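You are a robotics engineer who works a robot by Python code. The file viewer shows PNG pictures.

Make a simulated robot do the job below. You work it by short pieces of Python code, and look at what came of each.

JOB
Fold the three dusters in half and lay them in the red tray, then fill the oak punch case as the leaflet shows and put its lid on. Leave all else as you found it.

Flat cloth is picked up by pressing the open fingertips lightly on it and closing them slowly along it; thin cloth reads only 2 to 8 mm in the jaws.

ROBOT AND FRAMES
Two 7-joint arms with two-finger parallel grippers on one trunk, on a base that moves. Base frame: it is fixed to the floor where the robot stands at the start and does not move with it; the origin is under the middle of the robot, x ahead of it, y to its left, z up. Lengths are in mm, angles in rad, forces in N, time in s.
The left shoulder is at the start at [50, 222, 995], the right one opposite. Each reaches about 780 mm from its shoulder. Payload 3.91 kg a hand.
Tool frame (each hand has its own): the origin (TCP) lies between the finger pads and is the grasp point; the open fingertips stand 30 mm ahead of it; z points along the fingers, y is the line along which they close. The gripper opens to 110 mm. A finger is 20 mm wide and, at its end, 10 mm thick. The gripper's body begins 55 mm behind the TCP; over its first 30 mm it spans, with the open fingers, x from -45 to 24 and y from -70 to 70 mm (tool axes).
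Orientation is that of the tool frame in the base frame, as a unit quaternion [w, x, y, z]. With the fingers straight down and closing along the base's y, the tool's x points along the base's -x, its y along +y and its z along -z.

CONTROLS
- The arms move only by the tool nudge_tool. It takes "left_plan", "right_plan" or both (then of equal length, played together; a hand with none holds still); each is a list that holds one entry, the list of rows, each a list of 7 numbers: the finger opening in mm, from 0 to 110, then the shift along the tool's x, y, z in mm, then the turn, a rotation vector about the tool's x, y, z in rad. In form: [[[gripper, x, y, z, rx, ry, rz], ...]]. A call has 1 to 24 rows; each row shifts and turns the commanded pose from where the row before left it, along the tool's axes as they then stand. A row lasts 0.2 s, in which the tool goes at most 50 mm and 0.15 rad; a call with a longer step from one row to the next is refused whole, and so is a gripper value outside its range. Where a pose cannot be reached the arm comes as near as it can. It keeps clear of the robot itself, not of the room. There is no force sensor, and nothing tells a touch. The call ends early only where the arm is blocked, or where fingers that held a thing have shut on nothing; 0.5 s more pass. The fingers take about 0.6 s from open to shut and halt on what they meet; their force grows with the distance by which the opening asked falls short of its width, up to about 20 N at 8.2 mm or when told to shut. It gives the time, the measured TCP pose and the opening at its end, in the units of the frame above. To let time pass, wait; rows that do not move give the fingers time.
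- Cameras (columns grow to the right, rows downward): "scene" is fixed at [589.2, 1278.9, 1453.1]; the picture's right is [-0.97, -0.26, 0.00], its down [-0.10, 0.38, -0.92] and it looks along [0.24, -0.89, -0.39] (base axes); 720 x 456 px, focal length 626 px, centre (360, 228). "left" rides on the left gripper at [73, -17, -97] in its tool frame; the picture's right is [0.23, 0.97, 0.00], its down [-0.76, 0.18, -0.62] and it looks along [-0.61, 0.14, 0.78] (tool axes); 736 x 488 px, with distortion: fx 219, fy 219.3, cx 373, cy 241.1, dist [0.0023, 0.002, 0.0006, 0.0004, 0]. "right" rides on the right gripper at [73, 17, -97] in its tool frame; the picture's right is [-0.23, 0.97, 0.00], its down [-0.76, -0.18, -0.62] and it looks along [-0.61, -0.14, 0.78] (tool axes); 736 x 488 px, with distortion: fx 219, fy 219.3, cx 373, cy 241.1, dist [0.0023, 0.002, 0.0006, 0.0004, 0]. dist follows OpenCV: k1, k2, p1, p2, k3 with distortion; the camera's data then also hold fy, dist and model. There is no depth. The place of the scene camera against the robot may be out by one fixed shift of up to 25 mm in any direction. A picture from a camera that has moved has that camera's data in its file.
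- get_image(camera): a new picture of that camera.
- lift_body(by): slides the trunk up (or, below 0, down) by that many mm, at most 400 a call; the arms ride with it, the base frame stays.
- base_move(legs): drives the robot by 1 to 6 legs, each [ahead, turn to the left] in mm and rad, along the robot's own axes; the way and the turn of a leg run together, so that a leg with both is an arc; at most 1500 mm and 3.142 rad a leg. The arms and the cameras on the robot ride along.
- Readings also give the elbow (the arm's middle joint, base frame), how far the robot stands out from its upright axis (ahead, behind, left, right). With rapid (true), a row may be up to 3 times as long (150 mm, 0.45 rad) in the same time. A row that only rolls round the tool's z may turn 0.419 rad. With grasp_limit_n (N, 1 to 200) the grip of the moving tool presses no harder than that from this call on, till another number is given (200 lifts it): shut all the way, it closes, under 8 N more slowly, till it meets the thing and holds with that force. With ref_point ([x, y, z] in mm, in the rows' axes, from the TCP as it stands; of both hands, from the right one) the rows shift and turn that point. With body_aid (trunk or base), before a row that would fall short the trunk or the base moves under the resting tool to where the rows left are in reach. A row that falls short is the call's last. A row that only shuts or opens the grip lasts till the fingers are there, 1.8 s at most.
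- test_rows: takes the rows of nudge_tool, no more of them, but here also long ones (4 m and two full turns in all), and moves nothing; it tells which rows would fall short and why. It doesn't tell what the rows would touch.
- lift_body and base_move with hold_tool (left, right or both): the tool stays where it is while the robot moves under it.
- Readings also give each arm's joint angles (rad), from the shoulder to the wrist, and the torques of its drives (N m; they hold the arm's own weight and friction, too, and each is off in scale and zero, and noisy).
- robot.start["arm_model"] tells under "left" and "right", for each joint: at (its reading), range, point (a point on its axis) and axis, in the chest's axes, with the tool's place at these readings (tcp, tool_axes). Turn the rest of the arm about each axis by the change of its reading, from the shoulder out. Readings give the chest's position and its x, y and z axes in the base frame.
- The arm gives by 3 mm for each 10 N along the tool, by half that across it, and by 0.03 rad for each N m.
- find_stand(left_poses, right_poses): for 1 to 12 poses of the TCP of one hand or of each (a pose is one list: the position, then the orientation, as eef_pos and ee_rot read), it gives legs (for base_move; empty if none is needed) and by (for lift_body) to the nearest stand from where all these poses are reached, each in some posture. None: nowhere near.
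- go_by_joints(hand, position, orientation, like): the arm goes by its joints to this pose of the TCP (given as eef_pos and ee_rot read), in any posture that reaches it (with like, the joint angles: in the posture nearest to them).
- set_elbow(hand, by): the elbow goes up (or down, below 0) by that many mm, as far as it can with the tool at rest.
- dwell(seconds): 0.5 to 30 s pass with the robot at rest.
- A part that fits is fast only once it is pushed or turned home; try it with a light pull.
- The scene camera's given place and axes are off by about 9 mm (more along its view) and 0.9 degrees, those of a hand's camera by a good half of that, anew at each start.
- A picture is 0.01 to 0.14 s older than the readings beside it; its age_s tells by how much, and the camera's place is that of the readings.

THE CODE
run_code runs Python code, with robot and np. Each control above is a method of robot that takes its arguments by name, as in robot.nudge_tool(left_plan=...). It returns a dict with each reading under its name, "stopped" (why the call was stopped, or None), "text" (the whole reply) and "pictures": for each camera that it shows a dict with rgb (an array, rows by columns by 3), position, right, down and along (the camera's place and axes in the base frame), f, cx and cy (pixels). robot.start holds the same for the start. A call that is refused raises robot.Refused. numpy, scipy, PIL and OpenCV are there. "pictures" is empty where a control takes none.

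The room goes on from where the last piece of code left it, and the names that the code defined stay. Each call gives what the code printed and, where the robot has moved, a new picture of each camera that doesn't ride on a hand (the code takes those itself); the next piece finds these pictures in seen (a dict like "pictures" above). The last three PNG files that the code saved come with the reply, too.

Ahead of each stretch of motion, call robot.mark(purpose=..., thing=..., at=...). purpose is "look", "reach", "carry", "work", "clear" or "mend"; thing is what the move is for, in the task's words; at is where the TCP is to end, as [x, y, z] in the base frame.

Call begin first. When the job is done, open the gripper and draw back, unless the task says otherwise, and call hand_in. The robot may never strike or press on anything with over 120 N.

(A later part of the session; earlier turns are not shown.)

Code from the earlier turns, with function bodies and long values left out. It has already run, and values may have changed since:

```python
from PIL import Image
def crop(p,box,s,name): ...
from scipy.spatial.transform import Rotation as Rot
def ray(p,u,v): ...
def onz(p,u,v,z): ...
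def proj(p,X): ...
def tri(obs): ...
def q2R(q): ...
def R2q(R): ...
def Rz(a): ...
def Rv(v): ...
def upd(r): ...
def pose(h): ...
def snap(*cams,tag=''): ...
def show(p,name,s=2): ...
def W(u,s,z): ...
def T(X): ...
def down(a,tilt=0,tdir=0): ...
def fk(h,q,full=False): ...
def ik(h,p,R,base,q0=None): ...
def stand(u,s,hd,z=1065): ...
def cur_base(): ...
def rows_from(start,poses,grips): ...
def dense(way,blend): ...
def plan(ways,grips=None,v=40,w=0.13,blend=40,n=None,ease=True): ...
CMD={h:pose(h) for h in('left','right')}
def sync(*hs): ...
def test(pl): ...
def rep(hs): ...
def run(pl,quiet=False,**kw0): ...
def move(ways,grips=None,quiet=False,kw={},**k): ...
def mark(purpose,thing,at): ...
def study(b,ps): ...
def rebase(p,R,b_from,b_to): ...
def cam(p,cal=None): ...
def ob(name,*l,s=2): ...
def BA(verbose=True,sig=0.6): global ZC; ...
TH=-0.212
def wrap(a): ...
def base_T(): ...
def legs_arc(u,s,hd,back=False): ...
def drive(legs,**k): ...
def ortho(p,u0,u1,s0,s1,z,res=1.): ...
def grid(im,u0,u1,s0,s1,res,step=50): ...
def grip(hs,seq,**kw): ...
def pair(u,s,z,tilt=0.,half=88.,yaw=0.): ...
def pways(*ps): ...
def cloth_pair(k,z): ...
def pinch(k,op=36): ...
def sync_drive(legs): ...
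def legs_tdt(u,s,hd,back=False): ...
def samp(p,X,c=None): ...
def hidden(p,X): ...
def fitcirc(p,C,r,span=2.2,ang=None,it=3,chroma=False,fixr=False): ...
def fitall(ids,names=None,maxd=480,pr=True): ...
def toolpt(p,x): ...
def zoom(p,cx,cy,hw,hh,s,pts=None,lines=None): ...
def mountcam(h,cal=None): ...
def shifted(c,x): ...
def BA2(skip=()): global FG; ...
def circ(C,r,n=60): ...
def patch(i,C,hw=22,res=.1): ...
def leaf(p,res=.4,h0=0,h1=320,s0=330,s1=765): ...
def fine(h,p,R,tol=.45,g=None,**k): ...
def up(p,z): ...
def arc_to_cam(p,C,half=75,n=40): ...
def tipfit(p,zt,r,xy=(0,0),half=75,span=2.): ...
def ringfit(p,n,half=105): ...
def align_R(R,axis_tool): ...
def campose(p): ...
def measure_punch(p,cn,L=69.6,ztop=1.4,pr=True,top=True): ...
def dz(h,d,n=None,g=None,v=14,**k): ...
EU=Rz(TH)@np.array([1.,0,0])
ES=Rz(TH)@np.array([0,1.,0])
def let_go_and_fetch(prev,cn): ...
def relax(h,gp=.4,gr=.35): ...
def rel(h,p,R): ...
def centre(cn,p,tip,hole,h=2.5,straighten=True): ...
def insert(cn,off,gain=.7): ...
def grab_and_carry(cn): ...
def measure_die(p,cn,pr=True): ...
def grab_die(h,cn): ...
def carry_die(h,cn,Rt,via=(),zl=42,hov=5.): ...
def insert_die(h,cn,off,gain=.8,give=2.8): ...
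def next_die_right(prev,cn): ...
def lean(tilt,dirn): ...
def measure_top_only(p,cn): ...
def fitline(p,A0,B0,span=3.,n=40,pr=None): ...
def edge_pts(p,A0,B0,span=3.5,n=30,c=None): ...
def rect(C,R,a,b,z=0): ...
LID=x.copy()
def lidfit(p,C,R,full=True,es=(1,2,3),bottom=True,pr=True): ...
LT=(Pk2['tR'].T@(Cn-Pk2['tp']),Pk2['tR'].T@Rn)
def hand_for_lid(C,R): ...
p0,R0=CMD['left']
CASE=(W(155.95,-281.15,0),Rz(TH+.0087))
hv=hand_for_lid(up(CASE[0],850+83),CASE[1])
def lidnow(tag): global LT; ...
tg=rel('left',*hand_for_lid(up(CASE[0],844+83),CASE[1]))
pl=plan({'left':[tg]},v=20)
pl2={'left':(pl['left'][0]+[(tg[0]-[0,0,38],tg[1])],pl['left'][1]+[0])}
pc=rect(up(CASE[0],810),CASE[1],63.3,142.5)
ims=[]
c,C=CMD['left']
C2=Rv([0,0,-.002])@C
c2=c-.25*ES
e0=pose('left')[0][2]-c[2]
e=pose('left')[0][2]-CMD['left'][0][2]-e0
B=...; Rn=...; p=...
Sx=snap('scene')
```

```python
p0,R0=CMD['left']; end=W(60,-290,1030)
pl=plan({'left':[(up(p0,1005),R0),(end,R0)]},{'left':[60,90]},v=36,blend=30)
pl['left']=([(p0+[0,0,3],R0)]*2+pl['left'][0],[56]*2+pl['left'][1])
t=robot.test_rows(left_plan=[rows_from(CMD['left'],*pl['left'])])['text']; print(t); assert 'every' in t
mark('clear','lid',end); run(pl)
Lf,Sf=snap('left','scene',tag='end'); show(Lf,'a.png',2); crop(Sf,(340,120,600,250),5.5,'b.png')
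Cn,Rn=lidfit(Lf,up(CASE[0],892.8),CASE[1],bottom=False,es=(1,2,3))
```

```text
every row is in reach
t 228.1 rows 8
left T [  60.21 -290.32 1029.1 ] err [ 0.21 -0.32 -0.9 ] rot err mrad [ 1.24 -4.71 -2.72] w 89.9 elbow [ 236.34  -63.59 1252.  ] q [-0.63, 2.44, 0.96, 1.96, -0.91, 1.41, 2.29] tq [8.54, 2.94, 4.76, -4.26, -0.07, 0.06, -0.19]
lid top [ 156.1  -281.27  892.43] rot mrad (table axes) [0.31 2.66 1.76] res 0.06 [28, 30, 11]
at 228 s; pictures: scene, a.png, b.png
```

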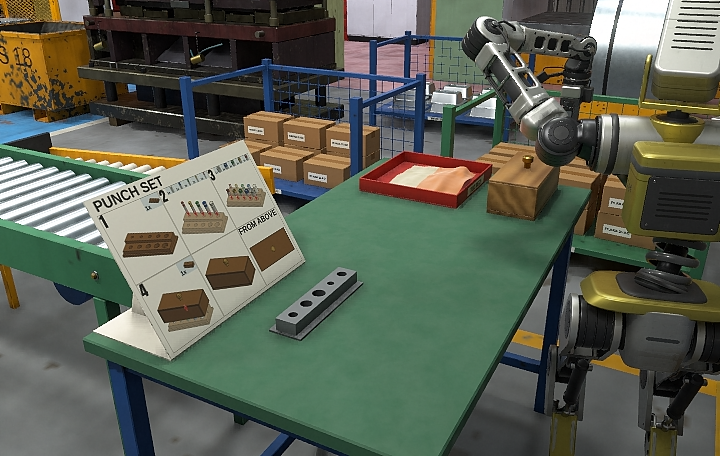

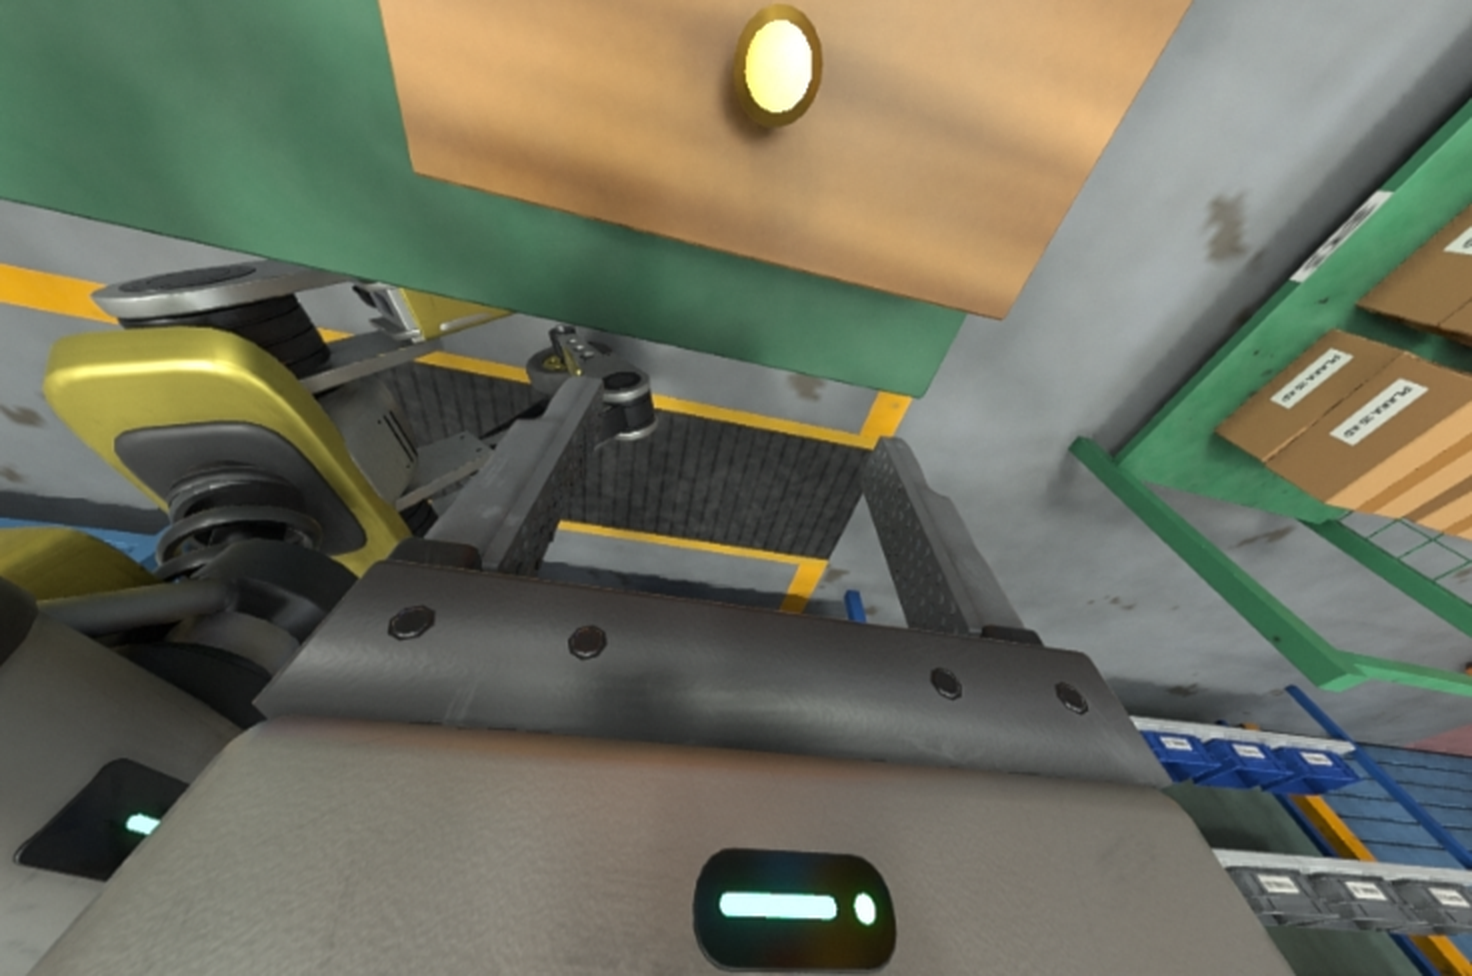

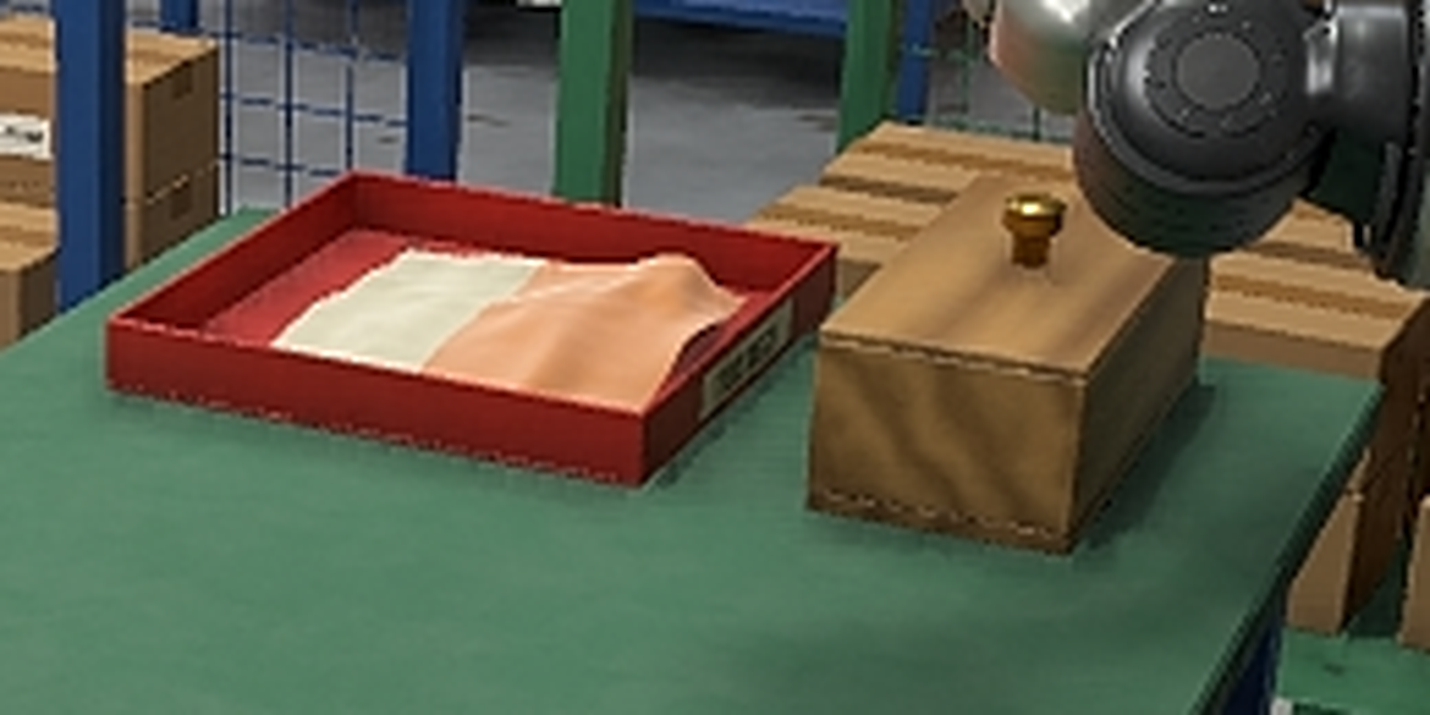

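Request:
hand_in()

```text
Handed in.
```

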